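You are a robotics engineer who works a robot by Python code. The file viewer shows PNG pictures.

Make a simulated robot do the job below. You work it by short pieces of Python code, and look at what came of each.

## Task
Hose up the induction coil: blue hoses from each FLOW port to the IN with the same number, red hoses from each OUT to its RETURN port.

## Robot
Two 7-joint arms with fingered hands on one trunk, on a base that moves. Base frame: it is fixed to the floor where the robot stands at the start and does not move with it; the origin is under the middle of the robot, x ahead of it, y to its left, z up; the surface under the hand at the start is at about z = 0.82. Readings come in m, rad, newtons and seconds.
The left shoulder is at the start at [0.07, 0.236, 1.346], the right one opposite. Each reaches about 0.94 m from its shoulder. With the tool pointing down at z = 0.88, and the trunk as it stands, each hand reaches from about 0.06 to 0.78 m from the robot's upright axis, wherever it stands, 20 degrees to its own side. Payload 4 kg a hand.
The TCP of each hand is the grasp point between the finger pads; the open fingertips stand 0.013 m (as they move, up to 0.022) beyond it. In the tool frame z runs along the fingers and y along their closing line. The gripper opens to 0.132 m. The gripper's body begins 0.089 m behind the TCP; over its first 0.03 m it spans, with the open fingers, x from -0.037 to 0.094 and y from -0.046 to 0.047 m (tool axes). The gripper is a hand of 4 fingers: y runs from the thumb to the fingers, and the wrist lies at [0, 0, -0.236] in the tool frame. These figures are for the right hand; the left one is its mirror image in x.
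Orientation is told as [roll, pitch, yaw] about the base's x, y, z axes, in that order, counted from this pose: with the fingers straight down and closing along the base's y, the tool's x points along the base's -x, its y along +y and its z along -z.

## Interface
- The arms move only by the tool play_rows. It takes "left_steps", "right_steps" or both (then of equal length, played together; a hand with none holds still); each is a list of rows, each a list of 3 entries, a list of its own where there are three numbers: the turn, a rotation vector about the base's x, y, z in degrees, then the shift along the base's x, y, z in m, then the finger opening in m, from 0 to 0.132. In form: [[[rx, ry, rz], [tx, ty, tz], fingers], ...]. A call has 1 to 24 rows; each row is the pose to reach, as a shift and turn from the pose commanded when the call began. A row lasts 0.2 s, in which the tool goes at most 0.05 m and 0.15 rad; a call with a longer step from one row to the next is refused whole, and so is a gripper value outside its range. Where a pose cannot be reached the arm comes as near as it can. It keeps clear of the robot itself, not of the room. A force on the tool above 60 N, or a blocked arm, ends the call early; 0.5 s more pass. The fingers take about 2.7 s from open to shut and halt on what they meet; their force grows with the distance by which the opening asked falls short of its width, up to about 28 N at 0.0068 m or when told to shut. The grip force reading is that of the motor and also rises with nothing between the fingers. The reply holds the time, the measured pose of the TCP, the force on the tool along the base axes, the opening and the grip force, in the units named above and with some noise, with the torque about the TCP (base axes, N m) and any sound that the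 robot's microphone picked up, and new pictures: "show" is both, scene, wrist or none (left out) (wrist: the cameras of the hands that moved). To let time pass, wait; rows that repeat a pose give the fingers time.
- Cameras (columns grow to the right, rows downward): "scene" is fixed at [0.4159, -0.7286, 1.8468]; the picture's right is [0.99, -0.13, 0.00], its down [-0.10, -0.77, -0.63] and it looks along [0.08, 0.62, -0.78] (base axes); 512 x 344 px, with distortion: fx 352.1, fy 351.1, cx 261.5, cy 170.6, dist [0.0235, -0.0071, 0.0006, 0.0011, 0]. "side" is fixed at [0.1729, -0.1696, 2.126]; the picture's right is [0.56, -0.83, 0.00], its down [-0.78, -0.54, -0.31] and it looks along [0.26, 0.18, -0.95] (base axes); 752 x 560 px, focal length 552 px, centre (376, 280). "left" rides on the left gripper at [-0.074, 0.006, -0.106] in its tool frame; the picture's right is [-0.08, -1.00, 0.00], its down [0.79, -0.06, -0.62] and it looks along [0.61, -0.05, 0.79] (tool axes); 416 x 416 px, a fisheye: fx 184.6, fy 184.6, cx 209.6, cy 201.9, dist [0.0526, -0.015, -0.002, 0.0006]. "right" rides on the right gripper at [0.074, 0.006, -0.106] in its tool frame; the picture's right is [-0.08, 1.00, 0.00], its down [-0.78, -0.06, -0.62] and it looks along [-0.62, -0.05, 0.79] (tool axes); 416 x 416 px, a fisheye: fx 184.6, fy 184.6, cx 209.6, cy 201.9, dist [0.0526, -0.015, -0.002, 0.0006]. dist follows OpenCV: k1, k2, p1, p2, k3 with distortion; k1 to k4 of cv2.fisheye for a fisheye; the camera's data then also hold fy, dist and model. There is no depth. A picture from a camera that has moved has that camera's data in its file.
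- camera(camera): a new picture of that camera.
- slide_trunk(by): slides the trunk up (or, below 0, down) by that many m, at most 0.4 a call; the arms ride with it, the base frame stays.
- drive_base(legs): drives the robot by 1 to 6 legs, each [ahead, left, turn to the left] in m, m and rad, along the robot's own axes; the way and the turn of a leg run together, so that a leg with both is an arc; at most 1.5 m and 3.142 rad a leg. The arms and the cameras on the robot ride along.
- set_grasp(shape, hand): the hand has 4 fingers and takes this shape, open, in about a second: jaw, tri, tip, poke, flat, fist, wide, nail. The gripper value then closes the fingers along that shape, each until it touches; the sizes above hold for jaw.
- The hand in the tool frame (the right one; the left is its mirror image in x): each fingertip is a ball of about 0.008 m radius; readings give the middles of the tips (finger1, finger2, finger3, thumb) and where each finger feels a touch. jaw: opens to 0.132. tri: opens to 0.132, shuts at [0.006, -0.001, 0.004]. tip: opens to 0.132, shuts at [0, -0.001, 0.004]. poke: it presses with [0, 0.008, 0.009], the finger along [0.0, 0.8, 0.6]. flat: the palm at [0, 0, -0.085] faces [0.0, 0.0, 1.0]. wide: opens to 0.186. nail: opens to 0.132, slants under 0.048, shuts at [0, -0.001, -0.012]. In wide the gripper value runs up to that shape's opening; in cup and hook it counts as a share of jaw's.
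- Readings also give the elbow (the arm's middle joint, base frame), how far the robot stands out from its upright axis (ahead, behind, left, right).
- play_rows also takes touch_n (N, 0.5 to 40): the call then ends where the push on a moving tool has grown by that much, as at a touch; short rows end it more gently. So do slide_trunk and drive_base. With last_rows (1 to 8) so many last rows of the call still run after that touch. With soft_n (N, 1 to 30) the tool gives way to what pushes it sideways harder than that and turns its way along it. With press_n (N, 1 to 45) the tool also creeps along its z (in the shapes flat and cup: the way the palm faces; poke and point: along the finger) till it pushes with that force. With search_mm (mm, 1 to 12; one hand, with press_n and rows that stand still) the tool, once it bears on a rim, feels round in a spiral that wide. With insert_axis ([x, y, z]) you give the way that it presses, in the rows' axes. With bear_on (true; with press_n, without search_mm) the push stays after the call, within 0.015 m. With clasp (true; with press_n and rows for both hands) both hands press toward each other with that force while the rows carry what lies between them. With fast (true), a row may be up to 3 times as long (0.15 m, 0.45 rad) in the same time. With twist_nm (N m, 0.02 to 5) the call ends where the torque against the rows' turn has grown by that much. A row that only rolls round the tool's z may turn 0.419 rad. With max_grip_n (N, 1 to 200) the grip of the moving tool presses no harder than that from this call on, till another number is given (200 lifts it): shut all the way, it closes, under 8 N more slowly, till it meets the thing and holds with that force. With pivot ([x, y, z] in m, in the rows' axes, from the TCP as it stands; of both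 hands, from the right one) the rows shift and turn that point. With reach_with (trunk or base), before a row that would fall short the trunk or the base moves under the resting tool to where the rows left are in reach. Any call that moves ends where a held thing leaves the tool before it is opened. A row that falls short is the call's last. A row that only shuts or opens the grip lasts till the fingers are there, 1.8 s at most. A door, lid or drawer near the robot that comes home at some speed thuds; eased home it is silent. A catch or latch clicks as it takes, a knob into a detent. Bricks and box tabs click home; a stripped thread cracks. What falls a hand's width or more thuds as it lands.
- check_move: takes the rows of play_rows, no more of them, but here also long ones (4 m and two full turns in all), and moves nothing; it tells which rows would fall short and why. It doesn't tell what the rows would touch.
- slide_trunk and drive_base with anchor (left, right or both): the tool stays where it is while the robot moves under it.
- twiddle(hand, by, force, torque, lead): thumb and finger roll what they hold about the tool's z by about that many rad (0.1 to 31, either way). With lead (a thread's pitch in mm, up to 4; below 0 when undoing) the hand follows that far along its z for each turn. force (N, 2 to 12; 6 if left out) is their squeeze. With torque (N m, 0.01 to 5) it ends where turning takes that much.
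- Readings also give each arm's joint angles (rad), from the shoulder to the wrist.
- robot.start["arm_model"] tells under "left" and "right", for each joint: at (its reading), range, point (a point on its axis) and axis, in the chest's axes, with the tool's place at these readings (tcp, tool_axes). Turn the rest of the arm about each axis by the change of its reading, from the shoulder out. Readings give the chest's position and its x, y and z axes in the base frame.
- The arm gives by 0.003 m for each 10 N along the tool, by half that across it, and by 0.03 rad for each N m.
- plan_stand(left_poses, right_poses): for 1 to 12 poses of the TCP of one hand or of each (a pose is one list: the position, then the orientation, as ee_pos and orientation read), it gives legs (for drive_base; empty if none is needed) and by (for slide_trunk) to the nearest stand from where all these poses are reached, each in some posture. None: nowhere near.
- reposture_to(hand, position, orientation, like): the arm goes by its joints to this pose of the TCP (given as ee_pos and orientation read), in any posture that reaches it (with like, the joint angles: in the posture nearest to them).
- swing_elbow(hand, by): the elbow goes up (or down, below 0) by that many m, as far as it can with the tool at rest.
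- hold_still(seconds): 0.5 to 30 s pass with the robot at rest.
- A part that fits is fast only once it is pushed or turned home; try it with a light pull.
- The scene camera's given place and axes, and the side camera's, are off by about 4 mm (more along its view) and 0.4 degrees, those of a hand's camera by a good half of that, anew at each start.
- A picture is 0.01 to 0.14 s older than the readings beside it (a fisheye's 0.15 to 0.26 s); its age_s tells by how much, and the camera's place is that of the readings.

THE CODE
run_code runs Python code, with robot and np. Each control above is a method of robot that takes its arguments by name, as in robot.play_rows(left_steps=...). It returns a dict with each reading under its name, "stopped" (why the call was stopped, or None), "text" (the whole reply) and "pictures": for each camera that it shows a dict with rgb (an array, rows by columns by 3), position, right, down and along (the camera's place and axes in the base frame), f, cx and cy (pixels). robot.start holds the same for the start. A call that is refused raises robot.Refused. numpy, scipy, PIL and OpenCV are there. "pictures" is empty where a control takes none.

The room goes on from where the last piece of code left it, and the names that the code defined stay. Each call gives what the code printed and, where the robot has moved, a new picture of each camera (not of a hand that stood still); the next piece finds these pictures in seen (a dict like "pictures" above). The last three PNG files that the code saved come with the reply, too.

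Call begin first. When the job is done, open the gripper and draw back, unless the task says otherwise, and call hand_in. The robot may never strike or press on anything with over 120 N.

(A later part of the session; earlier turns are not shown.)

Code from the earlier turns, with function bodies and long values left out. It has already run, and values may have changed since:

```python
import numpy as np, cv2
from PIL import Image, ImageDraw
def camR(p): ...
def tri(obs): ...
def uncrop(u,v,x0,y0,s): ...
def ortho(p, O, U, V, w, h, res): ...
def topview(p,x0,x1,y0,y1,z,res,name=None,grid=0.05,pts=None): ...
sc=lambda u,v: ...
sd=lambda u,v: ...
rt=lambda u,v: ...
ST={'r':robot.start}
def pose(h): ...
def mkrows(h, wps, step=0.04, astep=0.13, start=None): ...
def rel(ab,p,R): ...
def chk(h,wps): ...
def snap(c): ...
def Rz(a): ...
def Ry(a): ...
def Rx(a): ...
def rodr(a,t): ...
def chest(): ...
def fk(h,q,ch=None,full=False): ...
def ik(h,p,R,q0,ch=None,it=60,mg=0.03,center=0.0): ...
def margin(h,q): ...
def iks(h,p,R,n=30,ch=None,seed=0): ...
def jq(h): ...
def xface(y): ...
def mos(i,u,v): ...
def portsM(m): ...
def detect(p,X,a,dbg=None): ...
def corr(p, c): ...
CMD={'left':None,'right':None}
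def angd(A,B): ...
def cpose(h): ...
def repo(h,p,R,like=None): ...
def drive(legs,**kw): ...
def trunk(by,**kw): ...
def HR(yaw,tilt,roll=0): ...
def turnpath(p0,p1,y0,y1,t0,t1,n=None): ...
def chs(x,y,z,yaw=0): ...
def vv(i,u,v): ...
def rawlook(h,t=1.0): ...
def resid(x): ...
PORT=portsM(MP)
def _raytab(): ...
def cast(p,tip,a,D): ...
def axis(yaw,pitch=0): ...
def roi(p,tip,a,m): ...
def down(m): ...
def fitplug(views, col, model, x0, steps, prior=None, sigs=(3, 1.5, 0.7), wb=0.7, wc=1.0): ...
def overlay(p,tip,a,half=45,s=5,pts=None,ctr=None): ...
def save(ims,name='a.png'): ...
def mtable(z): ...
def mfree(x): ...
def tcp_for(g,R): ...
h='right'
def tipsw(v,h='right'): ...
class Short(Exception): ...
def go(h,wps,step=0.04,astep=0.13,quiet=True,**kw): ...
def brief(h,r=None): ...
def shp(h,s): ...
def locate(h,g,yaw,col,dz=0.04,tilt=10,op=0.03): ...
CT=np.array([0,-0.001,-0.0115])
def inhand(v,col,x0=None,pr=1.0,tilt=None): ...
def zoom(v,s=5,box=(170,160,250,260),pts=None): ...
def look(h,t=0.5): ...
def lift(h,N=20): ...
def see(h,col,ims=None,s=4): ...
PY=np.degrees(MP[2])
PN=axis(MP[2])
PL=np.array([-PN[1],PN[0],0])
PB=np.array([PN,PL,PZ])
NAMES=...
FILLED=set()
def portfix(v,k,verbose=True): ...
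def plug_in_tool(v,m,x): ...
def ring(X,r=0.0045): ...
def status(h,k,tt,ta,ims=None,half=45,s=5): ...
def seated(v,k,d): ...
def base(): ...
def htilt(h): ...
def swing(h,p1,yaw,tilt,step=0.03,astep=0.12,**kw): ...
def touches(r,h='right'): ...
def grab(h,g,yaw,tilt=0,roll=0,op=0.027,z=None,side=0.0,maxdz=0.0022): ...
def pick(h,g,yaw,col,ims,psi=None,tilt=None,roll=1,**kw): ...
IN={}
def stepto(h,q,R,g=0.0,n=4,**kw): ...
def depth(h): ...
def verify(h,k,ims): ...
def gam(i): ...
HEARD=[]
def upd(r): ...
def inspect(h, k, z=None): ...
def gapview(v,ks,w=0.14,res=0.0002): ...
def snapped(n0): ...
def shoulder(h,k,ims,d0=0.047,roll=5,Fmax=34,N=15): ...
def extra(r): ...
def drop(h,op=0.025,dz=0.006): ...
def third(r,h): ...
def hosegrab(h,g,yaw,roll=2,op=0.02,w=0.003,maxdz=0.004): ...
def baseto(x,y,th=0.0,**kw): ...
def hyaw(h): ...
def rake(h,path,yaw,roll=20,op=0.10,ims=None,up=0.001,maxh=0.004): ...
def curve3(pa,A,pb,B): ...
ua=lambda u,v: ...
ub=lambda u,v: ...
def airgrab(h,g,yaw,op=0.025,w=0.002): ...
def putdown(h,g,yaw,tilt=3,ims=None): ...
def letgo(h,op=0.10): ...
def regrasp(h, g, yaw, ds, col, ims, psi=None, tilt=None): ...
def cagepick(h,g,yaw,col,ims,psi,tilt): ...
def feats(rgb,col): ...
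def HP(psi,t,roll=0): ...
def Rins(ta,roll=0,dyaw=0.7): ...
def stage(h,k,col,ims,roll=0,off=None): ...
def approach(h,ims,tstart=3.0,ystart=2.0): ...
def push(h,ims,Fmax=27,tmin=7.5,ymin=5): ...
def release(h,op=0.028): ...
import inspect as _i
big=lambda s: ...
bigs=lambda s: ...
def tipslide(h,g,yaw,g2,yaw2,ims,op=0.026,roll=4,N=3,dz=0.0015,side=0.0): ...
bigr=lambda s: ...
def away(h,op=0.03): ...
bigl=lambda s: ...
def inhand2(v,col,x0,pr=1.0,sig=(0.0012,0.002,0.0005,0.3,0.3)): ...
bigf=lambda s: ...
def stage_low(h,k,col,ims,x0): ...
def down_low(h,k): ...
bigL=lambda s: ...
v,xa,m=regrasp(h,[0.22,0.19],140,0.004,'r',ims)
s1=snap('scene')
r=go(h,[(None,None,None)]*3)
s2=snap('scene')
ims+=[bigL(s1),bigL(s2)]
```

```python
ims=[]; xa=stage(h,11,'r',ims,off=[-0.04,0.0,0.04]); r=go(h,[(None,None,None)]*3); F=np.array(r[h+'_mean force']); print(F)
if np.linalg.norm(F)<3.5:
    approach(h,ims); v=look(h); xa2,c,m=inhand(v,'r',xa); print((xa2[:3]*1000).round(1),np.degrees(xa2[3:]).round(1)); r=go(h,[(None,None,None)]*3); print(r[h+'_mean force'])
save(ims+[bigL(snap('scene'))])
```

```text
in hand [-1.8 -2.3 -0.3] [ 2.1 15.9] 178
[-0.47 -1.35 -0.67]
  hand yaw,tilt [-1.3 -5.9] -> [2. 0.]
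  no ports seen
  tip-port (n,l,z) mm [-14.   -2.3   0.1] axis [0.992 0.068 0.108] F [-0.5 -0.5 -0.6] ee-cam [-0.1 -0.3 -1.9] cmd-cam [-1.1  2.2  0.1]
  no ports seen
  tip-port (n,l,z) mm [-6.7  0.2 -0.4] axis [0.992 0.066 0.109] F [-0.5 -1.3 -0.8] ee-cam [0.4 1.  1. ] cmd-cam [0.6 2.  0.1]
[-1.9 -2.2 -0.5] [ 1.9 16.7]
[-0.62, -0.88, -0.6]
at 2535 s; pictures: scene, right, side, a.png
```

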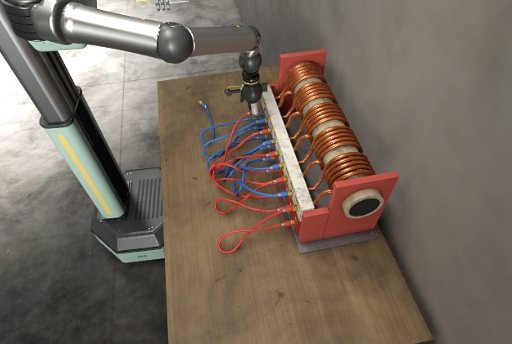

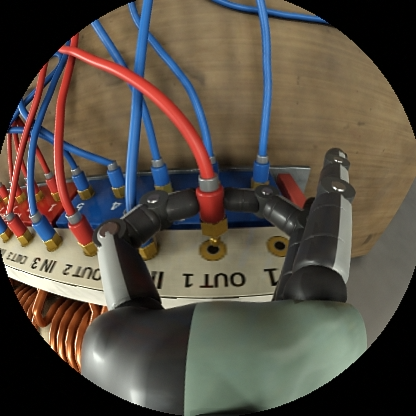

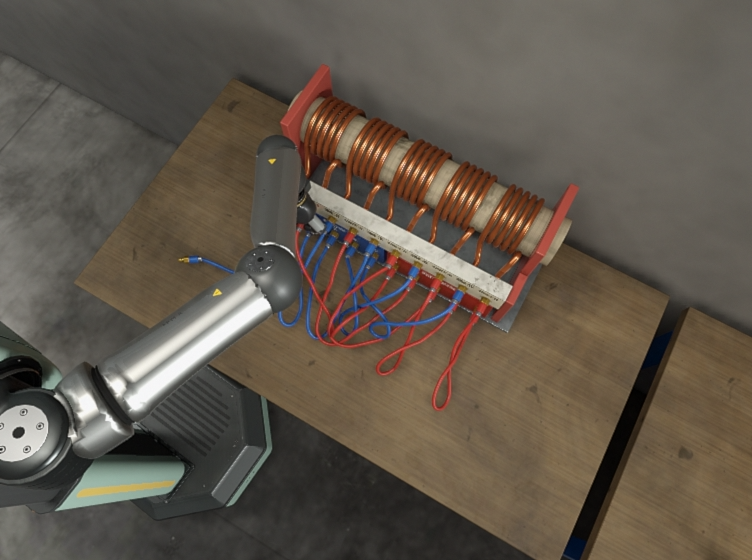

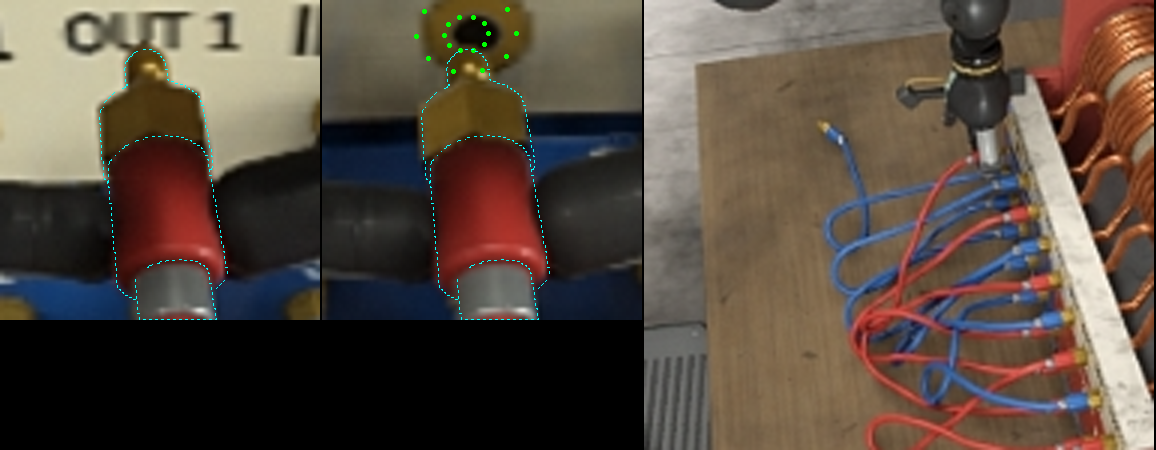

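```python
IN['P0']=IN['P0']+PB.T@np.array([0,-0.0018,0.0003]); ims=[]; ok=push(h,ims); print('ok',ok)
if ok:
    release(h); away(h); swing(h,[0.33,0.33,1.05],100,0); baseto(-0.15,0.38,0.5); swing(h,[0.33,0.46,0.98],130,0); v=look(h); topview(v,0.12,0.55,0.15,0.62,0.827,0.0006,'t1.png')
save(ims+[bigL(snap('scene'))])
```

```text
-2:-2/-0/-0 1:-3/1/1 3:-2/2/1 5:-3/1/1 7:-4/-0/-1 9:-6/-2/-2 11:-8/-3/-2 14:-6/-3/-3 16:-10/-2/-1 18:-14/-1/-0 20:-17/-1/0 21:-19/-1/-1 23:-22/-1/-0 25:-24/-0/0 27:-25/-1/2 29:-27/-0/2 30:-27/-1/1 T [-0.01, -0.34, 0.44] gf 28.9 3rd
  no ports seen
  depth [17.7  3.1  7.6] snap False
ok False
at 2551 s; pictures: scene, right, side, a.png
```

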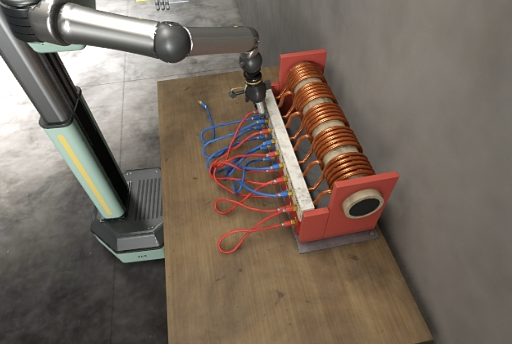

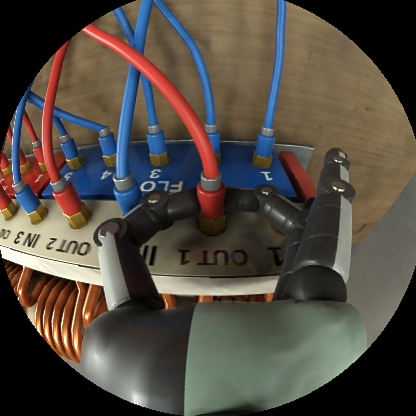

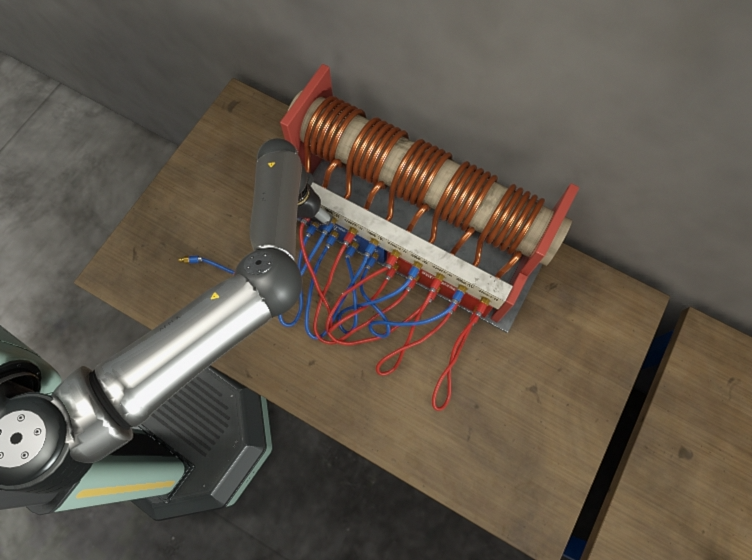

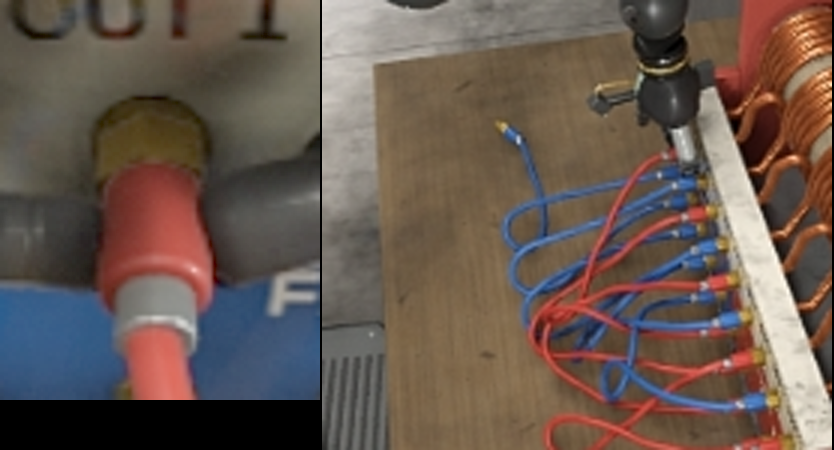

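```python
q,R=CMD[h]; n0=len(HEARD); c=q+R@CT; print(touches(ST['r'],h))
for t,psi in ((9,7),(11,9),(12,11)):
    R=HP(psi,t,0); F,r=stepto(h,c-R@CT,R,max_grip_n=200); print(t,F.round(1),r[h+'_torque'],touches(r,h)[0][12:])
    c=c+PB.T@np.array([0,F[1],F[2]+0.5])*0.0001
    if snapped(n0): break
for i in range(3):
    if snapped(n0) or F[0]<-27: break
    c=c+PN*0.0015+PB.T@np.array([0,F[1],F[2]+0.5])*0.0001; F,r=stepto(h,c-R@CT,R); print(i,F.round(1),r[h+'_torque'],touches(r,h)[0][12:])
e,v,d=depth(h); print((e*1000).round(1),snapped(n0)); IN['F']=F; save([gam(zoom(v,4))])
```

```text
['right_touch: [-, [0.0002, 0.007, -0.0121], [-0.0303, 0.0688, -0.0174], [0.0003, -0.0096, -0.0134]]']
   ## heard: snap
9 [-23.   -1.8   0.1] [-0.08, -0.24, 0.12]  [-, [0.0003, 0.0078, -0.0115], [-0.0303, 0.0822, 0.0032], [-0.0007, -0.0103, -0.0129]]
  no ports seen
[18.   3.7  6.7] True
at 2553 s; pictures: scene, side, a.png
```

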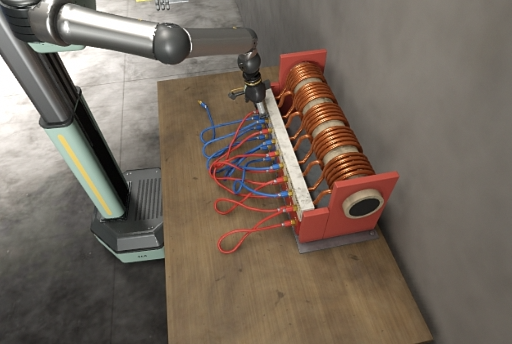

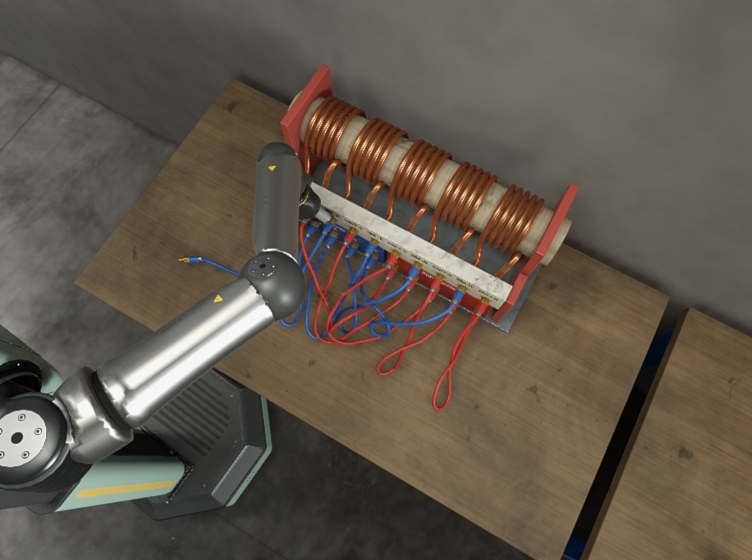

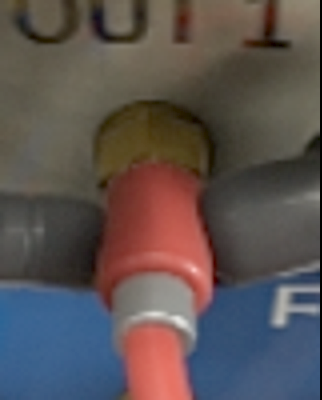

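```python
release(h); away(h); swing(h,[0.33,0.33,1.05],100,0); baseto(-0.15,0.38,0.5); swing(h,[0.32,0.47,0.97],128,0)
ims=[]; v,xa,m=pick(h,[0.316,0.475],128,'b',ims,roll=1.5); print(plug_in_tool(v,m,xa)); XA0=xa.copy(); save(ims+[bigL(snap('scene'))])
```

```text
released [-5.9 -2.1 -0.6] [-1.   3.8  1.6] 0.0288 ['right_touch: [-, -, -, [0.0018, -0.0531, -0.0122]]']
base [-0.1535, 0.3832, 0.496] None
located [0.3136 0.4733] 127.6 cost 108
   >> stopped in row 10 (right hand): touch
  down at dz 1.2 ['right_touch: [[0.0239, 0.1013, -0.0037], -, -, [0.0053, -0.016, -0.0034]]']
  shut w 0.0142 ['right_touch: [[0.0248, 0.0983, -0.0023], [0.0003, 0.0079, -0.0121], -, [-0.0005, -0.0113, -0.012]]']
  held w 0.0127 gf 9.2
  in hand [ 1.1 -1.1  0.1] [-3.4 -3.5] 214
(array([-0.0429, -0.0047, -0.0014]), array([-0.9707, -0.0598,  0.2325]))
at 2583 s; pictures: scene, right, left, side, a.png
```

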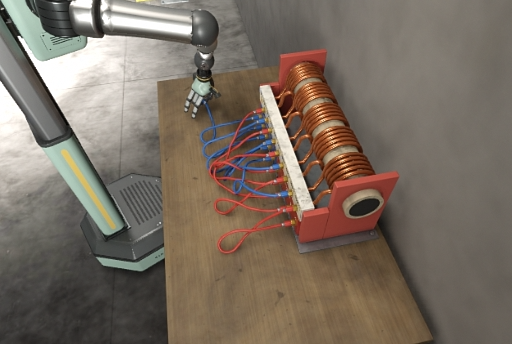

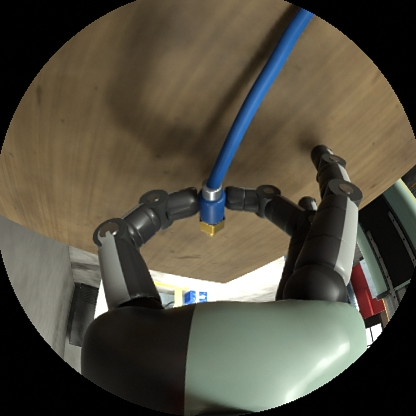

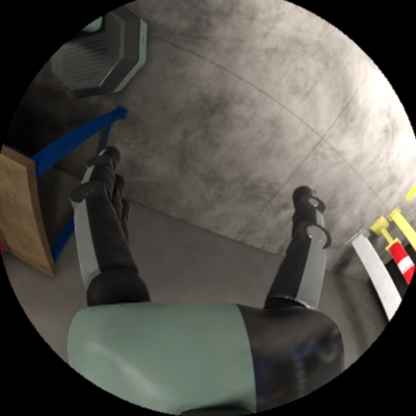

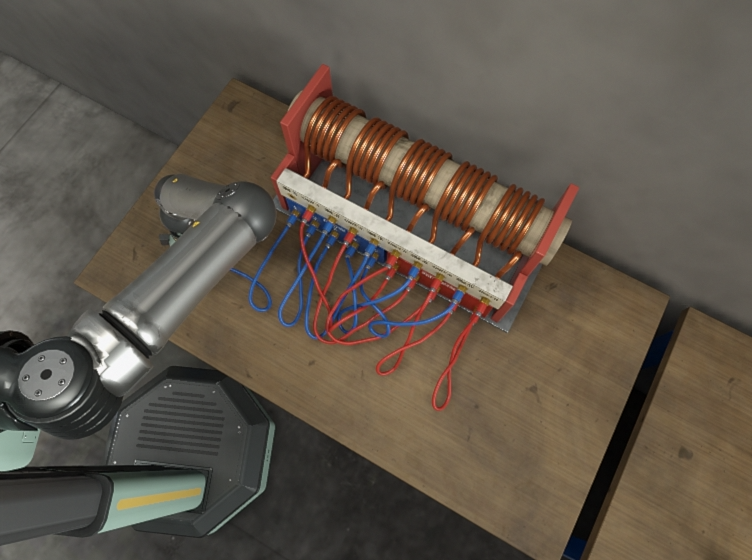

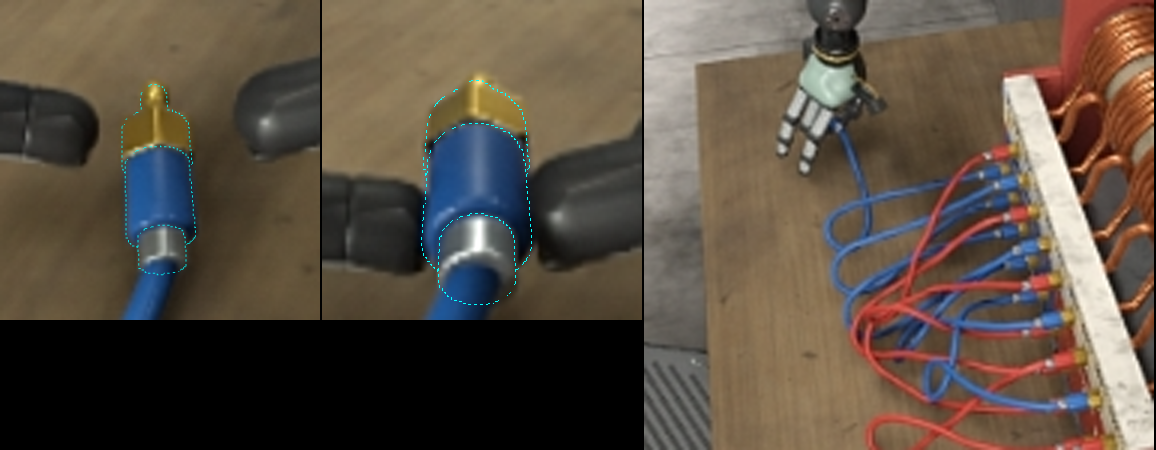

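```python
swing(h,[0.26,0.45,0.94],150,10,step=0.015); r=go(h,[(None,None,0.0)]*3,max_grip_n=22); print(r[h+'_grip_force'])
baseto(-0.29,0.36,0.5,touch_n=5); r=go(h,[(None,None,None)]*3); print(pose(h)[0],r[h+'_mean force']); s1=snap('scene')
p,_=cpose(h); swing(h,[0.22,0.46,1.03],110,10,step=0.015); baseto(-0.15,0.42,0.3,anchor='right'); CMD[h]=None; swing(h,[0.37,0.39,1.04],25,10,step=0.015); s2=snap('scene'); baseto(-0.115,0.44,0.08,anchor='right'); CMD[h]=None
ims=[]; xa=stage(h,10,'b',ims,off=[-0.032,-0.0,0.055]); save([bigL(s1),bigL(s2)]+ims)
```

```text
10.1
base [-0.2907, 0.3576, 0.5] None
[0.1262 0.4301 0.9372] [0.34, 0.55, -0.29]
base [-0.1474, 0.4212, 0.306] None
base [-0.1138, 0.4364, 0.073] None
  in hand [-0.7 -1.5  0.6] [-3.  -2.9] 358
at 2608 s; pictures: scene, right, left, side, a.png
```

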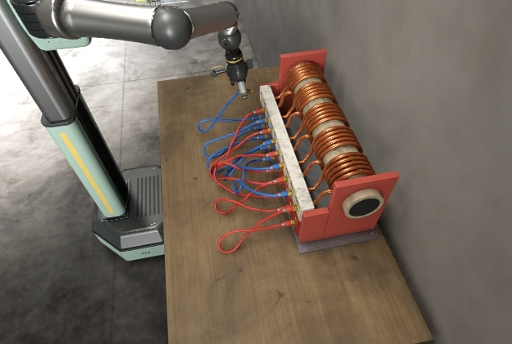

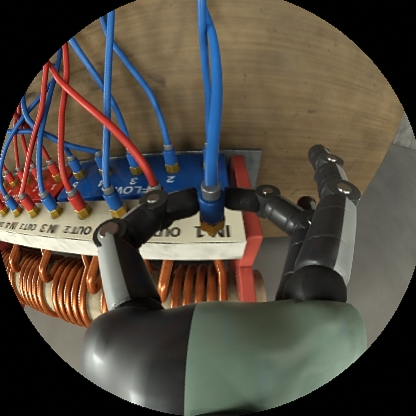

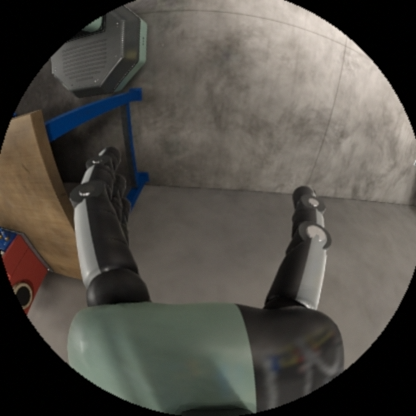

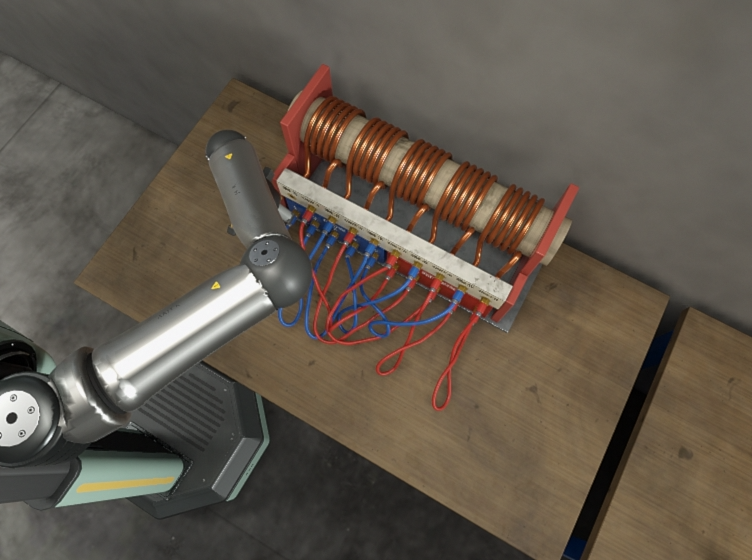

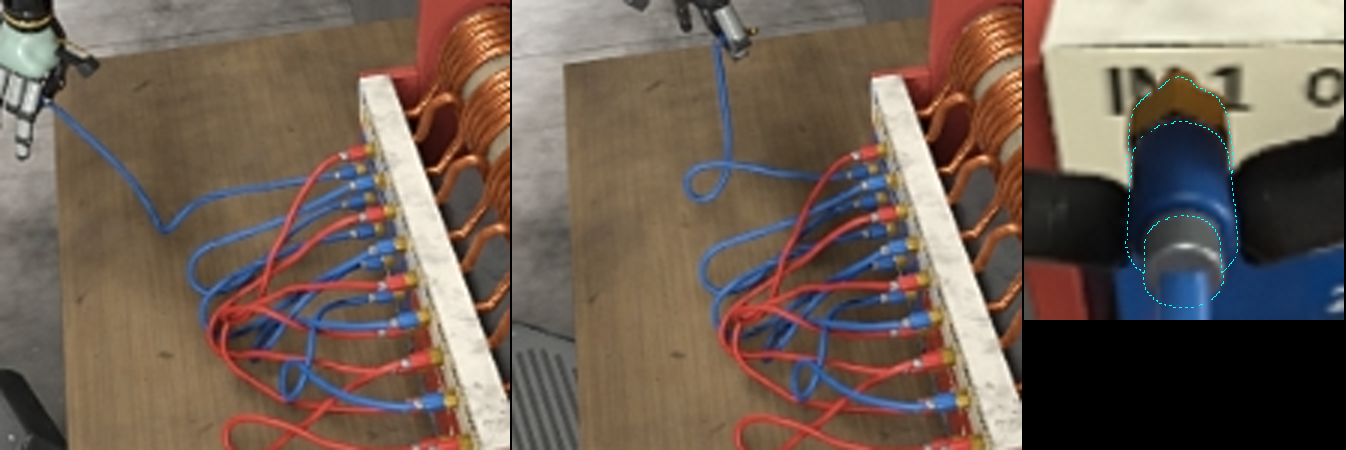

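```python
IN['tt']=IN['tt']+0.0015*IN['ta']; ims=[]; approach(h,ims); save(ims)
```

```text
hand yaw,tilt [ 3.7 12.9] -> [ 3.7 12.9]
  no ports seen
  tip-port (n,l,z) mm [-13.7   0.6   0.3] axis [1.    0.008 0.   ] F [-0.   0.2 -0.3] ee-cam [-0.5 -1.5  0.2] cmd-cam [-1.3 -0.8 -0.3]
  no ports seen
  tip-port (n,l,z) mm [-5.   1.  -0.7] axis [ 1.     0.007 -0.001] F [ 0.   0.3 -0.3] ee-cam [-2. -1.  0.] cmd-cam [-1.3 -1.8 -0.2]
at 2612 s; pictures: scene, right, side, a.png
```

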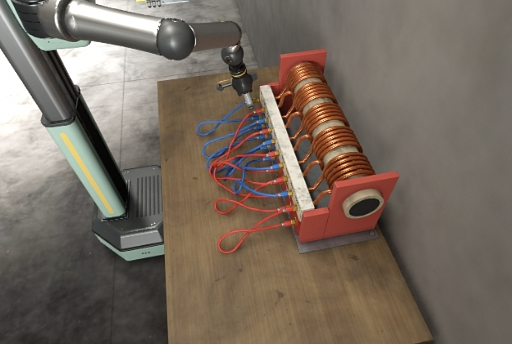

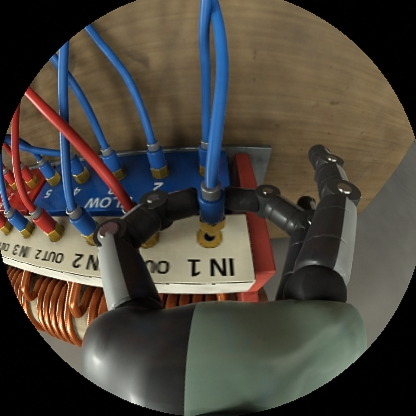

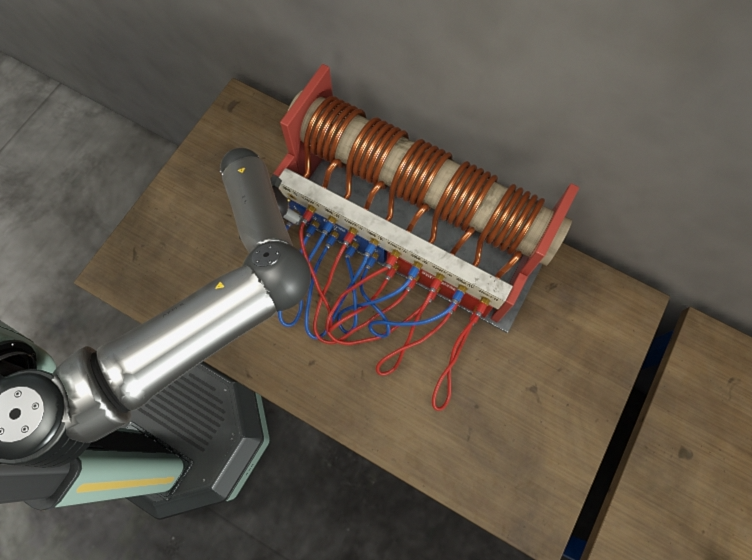

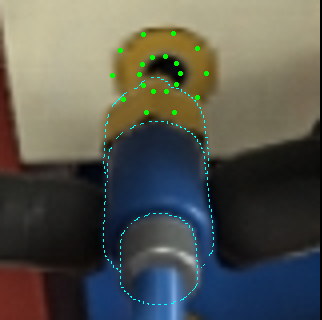

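```python
IN['P0']=IN['P0']+PB.T@np.array([0,-0.0014,0.0003]); ims=[]; ok=push(h,ims); print('ok',ok)
if ok: release(h); away(h)
print(sorted(FILLED),len(FILLED)); print([x for x in HEARD]); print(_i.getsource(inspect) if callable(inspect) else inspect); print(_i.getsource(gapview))
save(ims+[bigL(snap('scene'))])
```

```text
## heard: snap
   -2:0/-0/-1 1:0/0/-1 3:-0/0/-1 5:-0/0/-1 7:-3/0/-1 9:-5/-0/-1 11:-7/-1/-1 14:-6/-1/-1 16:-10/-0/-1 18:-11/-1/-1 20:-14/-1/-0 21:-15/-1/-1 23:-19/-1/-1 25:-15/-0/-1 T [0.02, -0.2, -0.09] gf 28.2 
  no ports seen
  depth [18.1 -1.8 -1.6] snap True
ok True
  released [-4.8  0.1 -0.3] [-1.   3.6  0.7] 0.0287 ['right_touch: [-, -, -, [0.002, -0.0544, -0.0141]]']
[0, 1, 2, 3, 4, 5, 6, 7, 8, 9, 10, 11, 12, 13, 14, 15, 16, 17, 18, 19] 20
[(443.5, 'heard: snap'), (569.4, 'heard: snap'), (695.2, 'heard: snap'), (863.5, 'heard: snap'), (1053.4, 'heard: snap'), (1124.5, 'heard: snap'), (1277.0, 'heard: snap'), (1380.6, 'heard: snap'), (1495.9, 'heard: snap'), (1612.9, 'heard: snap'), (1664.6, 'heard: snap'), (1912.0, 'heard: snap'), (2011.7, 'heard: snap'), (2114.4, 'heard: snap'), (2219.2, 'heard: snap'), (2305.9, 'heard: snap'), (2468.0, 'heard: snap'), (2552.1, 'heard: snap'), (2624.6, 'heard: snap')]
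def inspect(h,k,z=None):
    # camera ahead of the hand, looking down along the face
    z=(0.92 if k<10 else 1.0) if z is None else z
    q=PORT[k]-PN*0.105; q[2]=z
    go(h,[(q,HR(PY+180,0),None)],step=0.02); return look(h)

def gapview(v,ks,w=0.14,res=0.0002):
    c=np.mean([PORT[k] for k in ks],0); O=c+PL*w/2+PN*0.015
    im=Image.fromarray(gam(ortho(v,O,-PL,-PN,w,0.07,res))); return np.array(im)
at 2634 s; pictures: scene, right, side, a.png
```

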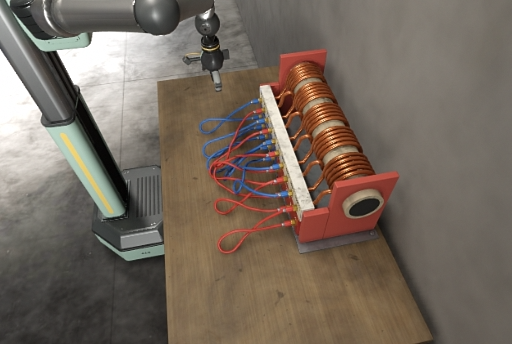

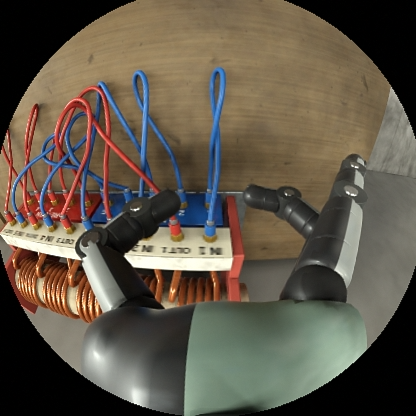

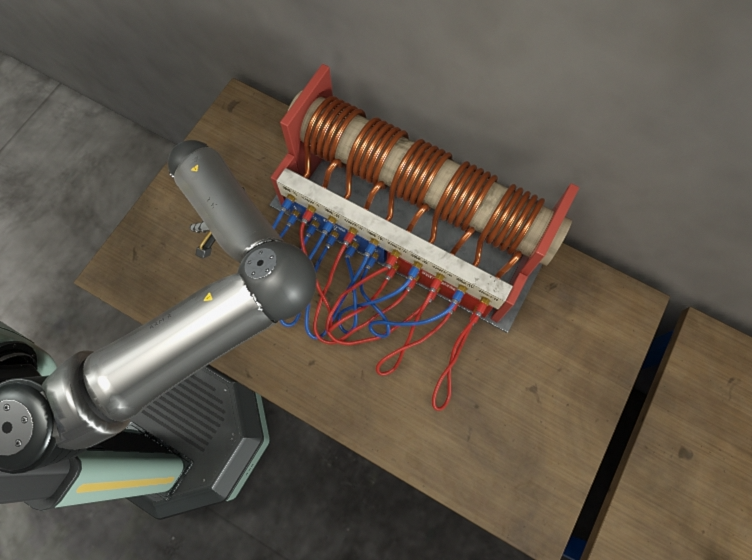

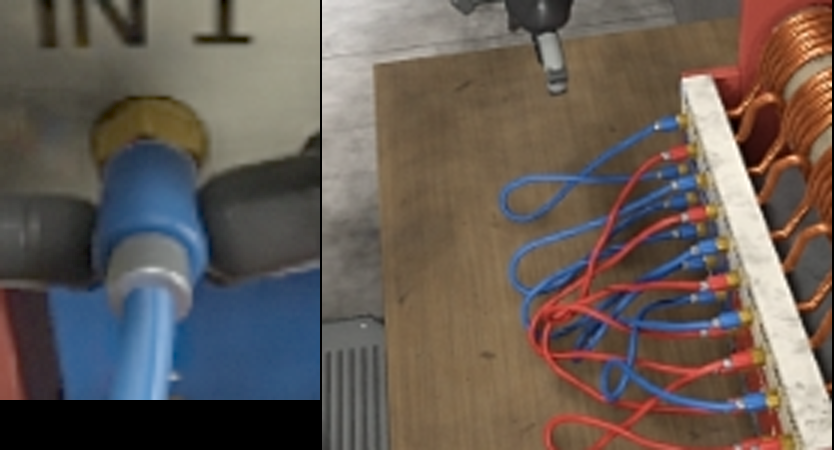

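```python
swing(h,[0.38,0.30,1.08],100,0); baseto(-0.10,0.42,0); swing(h,[0.42,0.29,1.05],PY+180,0); go(h,[(None,None,0.03)]*3)
VS=[]
for c0 in (0,2,4,6,8):
    c=(PORT[10+c0]+PORT[11+c0])/2
    if c0>0:
        p,_=cpose(h); go(h,[(p+[-0.01,0,0.03],None,None)]); baseto(-0.09,c[1]+0.16,0)
    q=c-PN*0.102; q[2]=1.015; go(h,[(q,HR(PY+180,0),None)]*2,step=0.02); VS.append(look(h))
ims=[]
for v,c0 in zip(VS,(0,2,4,6,8)):
    ims.append(np.vstack([gapview(v,[10+c0,11+c0],w=0.11,res=0.0003),gapview(v,[c0,c0+1],w=0.11,res=0.0003)]))
save(ims)
```

```text
base [-0.1012, 0.4253, 0.003] None
base [-0.0894, 0.3451, 0.001] None
base [-0.0885, 0.2357, 0.001] None
base [-0.0917, 0.1229, 0.004] None
base [-0.0929, 0.0141, -0.009] None
at 2662 s; pictures: scene, right, left, side, a.png
```

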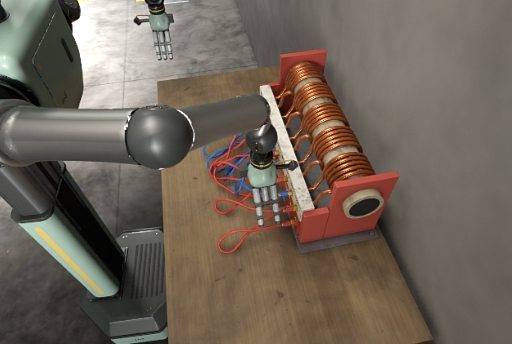

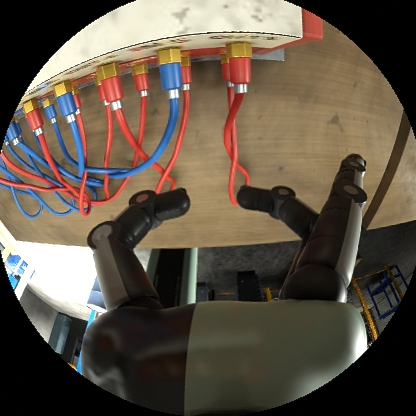

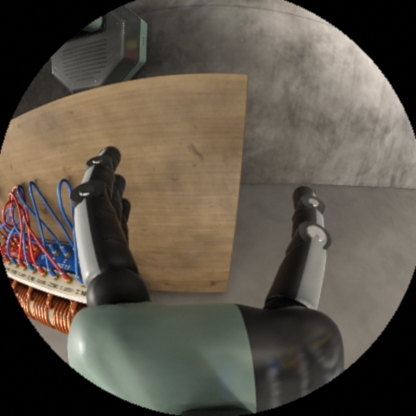

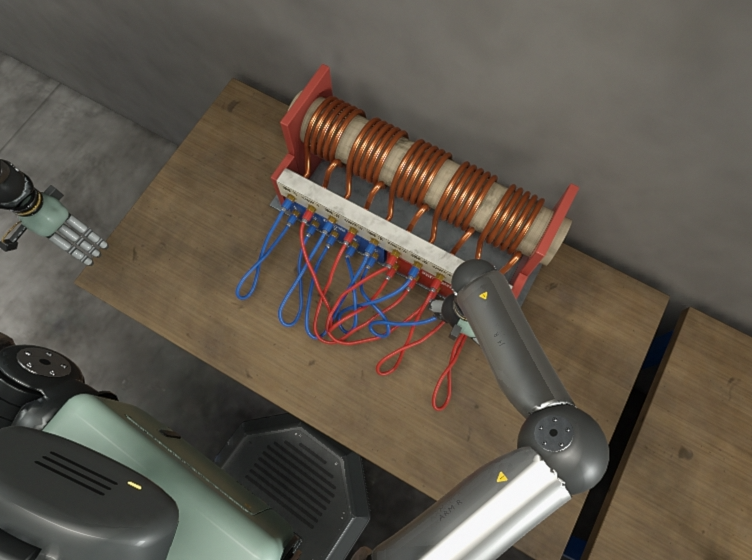

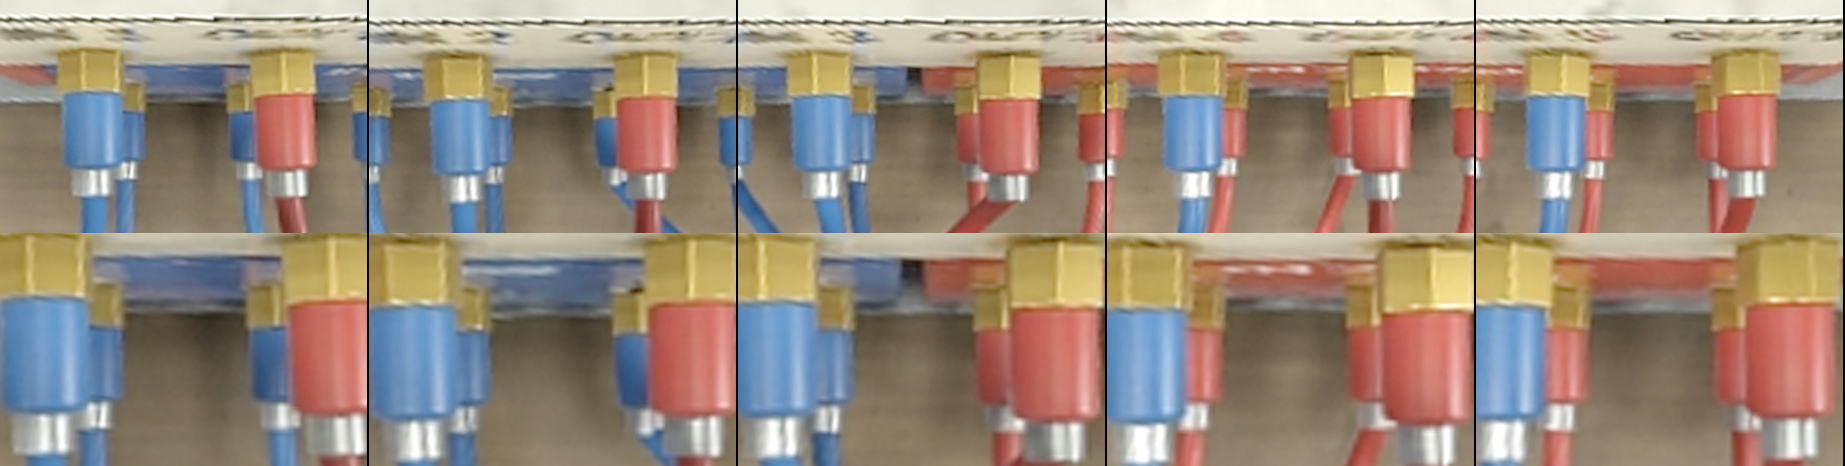

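```python
rows=[]
for v,c0 in zip(VS,(0,2,4,6,8)):
    c=(PORT[c0]+PORT[c0+1])/2; O=c+PL*0.115+PN*0.012
    rows.append(gam(ortho(v,O,-PL,-PN,0.23,0.062,0.0003)))
Image.fromarray(np.vstack(rows)).save('b.png')
```

```text
at 2662 s; pictures: b.png
```

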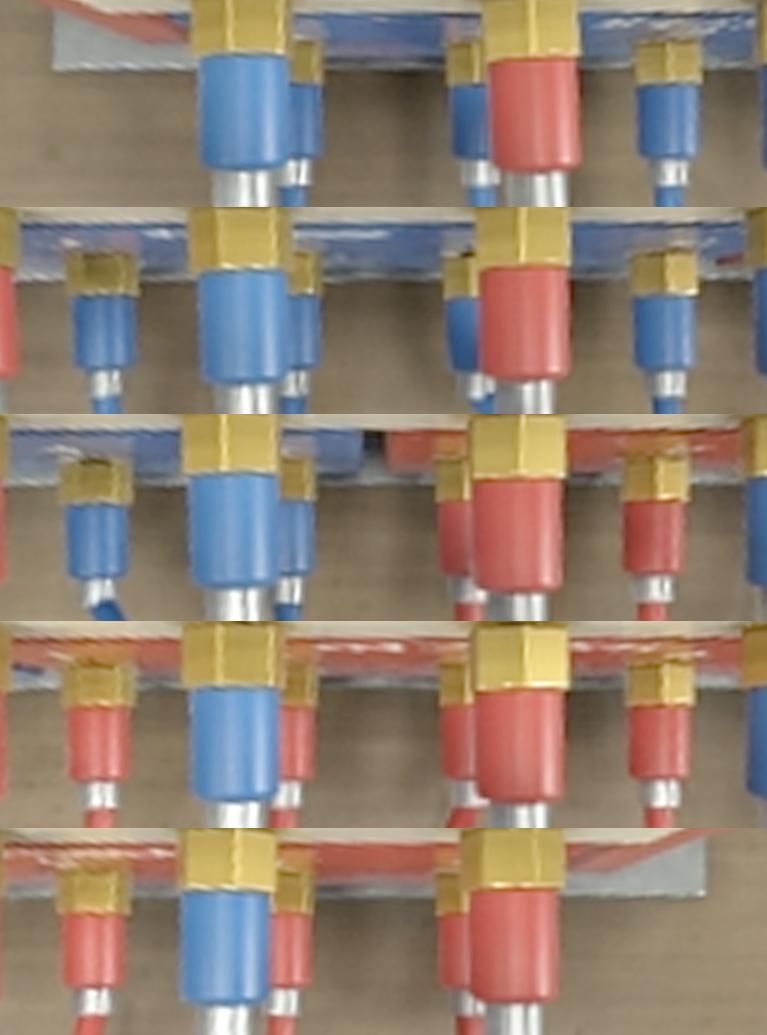

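```python
p,_=cpose(h); go(h,[(p+[-0.01,0,0.03],None,None)]); baseto(-0.09,0.31,0)
FR=[]
for dl in (0.070,0.056,0.045,-0.045,-0.056,-0.070):
    q=PORT[3]+PL*dl-PN*0.094; q[2]=1.005; go(h,[(q,HR(PY+180,0),None)]*3,step=0.02)
    for i in range(2): FR.append((dl,look(h)))
def prof(v,k,res=0.0001):
    O=PORT[k]+PL*0.003+PN*0.006+[0,0,0.008]; im=ortho(v,O,-PL,-PN,0.006,0.056,res).astype(float).mean(1); return im
def edges(v,k,col):
    im=prof(v,k); d=np.arange(len(im))*0.1-6
    f=(im[:,2]-im[:,0]) if col=='b' else (im[:,0]-im[:,1])
    w=lambda a,b:(d>a)&(d<b); out=[]
    for a,b,sg in ((8,18,1),(30,40,-1)):
        g=np.clip(sg*np.gradient(f),0,None)*w(a,b); g=np.where(g>0.4*g.max(),g,0); out.append((g*d).sum()/g.sum())
    return out
for dl,v in FR:
    ks=(1,3) if dl>0 else (3,5)
    print(dl,[(k,np.round(edges(v,k,'b' if k<5 else 'r'),2).tolist()) for k in ks], [(k,np.round(edges(v,k,'b'),2).tolist()) for k in ((0,4) if dl>0 else (2,))])
rows=[]
for dl,v in FR[::2]:
    rows.append(gam(ortho(v,PORT[3]+PL*0.13+PN*0.012+[0,0,0.008],-PL,-PN,0.26,0.055,0.0003)))
Image.fromarray(np.vstack(rows)).save('b.png')
```

```text
base [-0.0939, 0.3131, 0.008] None
0.07 [(1, [14.34, 36.15]), (3, [15.27, 36.93])] [(0, [14.18, 35.87]), (4, [14.43, 36.55])]
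0.07 [(1, [14.33, 36.07]), (3, [15.29, 36.93])] [(0, [14.14, 35.85]), (4, [14.46, 36.52])]
0.056 [(1, [14.19, 36.01]), (3, [15.03, 37.01])] [(0, [14.17, 36.02]), (4, [14.09, 36.34])]
0.056 [(1, [14.3, 36.15]), (3, [15.15, 37.1])] [(0, [14.24, 36.16]), (4, [14.16, 36.48])]
0.045 [(1, [12.87, 34.56]), (3, [13.64, 35.51])] [(0, [12.71, 34.53]), (4, [12.95, 34.81])]
0.045 [(1, [12.94, 34.66]), (3, [13.63, 35.5])] [(0, [12.87, 34.6]), (4, [12.95, 34.77])]
-0.045 [(3, [15.06, 36.86]), (5, [14.25, 35.83])] [(2, [14.16, 35.84])]
-0.045 [(3, [15.14, 36.9]), (5, [14.45, 35.88])] [(2, [14.2, 35.97])]
-0.056 [(3, [14.95, 36.55]), (5, [14.11, 35.96])] [(2, [14.08, 35.75])]
-0.056 [(3, [15.07, 36.59]), (5, [14.13, 36.02])] [(2, [14.15, 35.91])]
-0.07 [(3, [15.39, 36.97]), (5, [14.5, 36.51])] [(2, [14.54, 36.15])]
-0.07 [(3, [15.44, 37.04]), (5, [14.62, 36.55])] [(2, [14.56, 36.17])]
at 2680 s; pictures: scene, right, left, side, b.png
```

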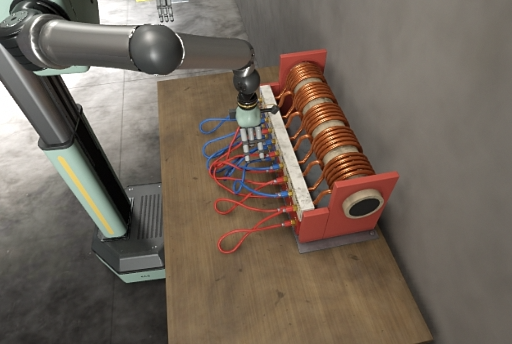

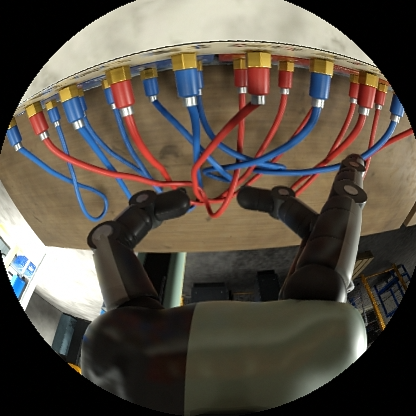

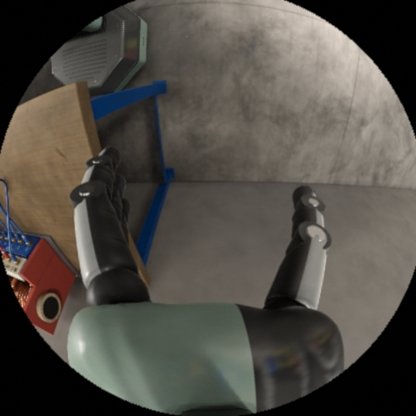

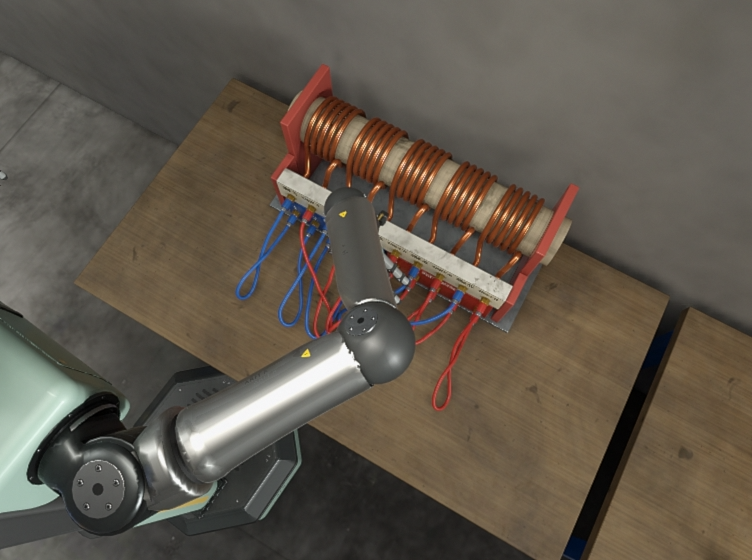

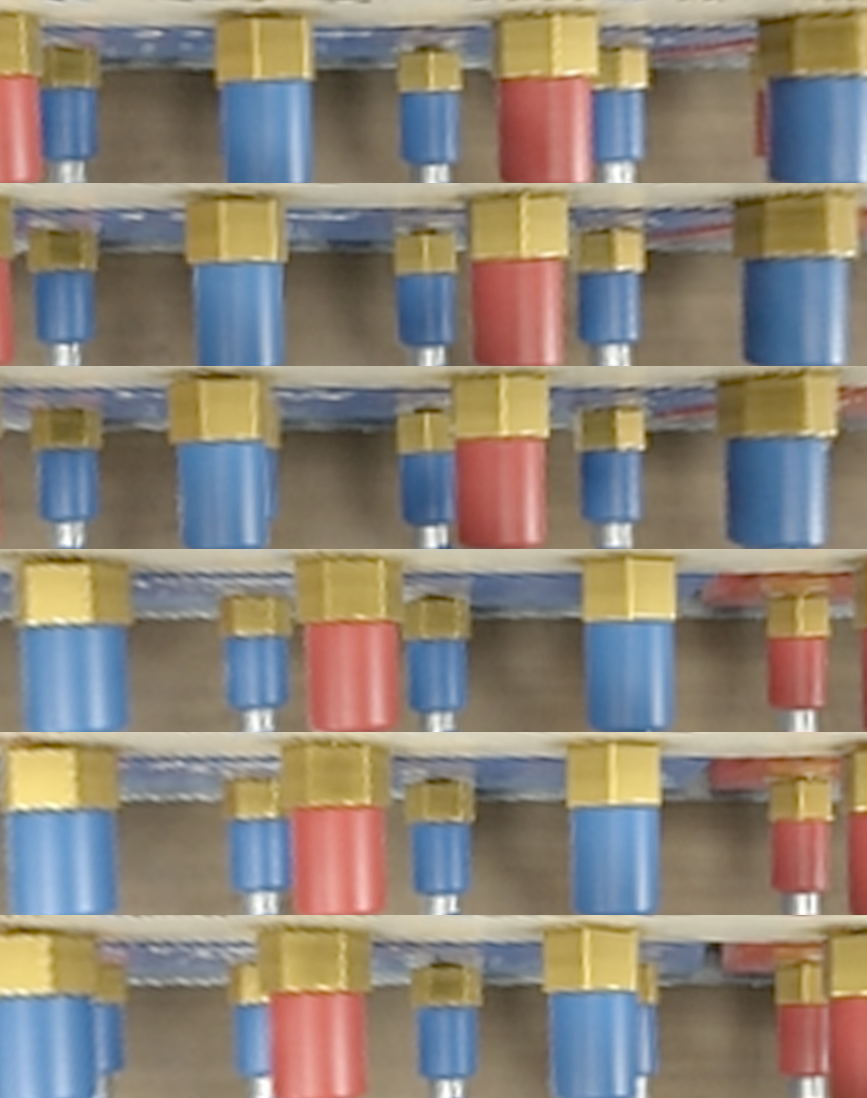

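```python
def colof(k): return ('b' if k<5 else 'r') if k<10 else ('b' if k%2==0 else 'r')
for v,c0 in zip(VS,(0,2,4,6,8)):
    up=[k for k in range(10+c0-1,10+c0+3) if 10<=k<20]; lo=[k for k in (c0-1,c0+2) if 0<=k<10]
    print('view',c0,'upper',[(NAMES[k],np.round(edges(v,k,colof(k)),1).tolist()) for k in up])
    print('        lower',[(NAMES[k],np.round(edges(v,k,colof(k)),1).tolist()) for k in lo])
p,_=cpose(h); go(h,[(p+[-0.01,0,0.035],None,None)]); baseto(-0.09,0.02,0)
for dl in (0.056,-0.056):
    q=PORT[9]+PL*dl-PN*0.094; q[2]=1.02; go(h,[(q,HR(PY+180,0),None)]*3,step=0.02); v=look(h)
    print(dl,[(NAMES[k],np.round(edges(v,k,'r'),2).tolist()) for k in ((6,7,9) if dl>0 else (8,9))])
save([gam(ortho(v,PORT[9]+PL*0.15+PN*0.012+[0,0,0.008],-PL,-PN,0.26,0.055,0.0003))])
```

```text
view 0 upper [('IN 1', [13.2, 35.1]), ('OUT 1', [13.9, 35.7]), ('IN 2', [14.3, 36.1])]
        lower [('FLOW 3', [13.4, 35.4])]
view 2 upper [('OUT 1', [15.2, 36.7]), ('IN 2', [15.5, 37.2]), ('OUT 2', [14.7, 36.4]), ('IN 3', [14.3, 36.2])]
        lower [('FLOW 2', [15.0, 36.7]), ('FLOW 5', [14.5, 36.5])]
view 4 upper [('OUT 2', [14.5, 36.2]), ('IN 3', [14.1, 35.9]), ('OUT 3', [15.2, 36.9]), ('IN 4', [14.4, 37.3])]
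        lower [('FLOW 4', [15.2, 37.1]), ('RETURN 2', [14.2, 35.9])]
view 6 upper [('OUT 3', [14.6, 36.4]), ('IN 4', [14.2, 35.7]), ('OUT 4', [14.4, 36.0]), ('IN 5', [13.9, 36.1])]
        lower [('RETURN 1', [13.9, 35.7]), ('RETURN 4', [13.5, 35.4])]
view 8 upper [('OUT 4', [14.7, 36.4]), ('IN 5', [14.2, 36.0]), ('OUT 5', [14.0, 35.5])]
        lower [('RETURN 3', [13.8, 35.6])]
base [-0.0872, 0.0253, -0.006] None
0.056 [('RETURN 2', [14.51, 36.08]), ('RETURN 3', [14.17, 35.81]), ('RETURN 5', [14.19, 35.94])]
-0.056 [('RETURN 4', [13.28, 35.07]), ('RETURN 5', [13.47, 35.35])]
at 2688 s; pictures: scene, right, left, side, a.png
```

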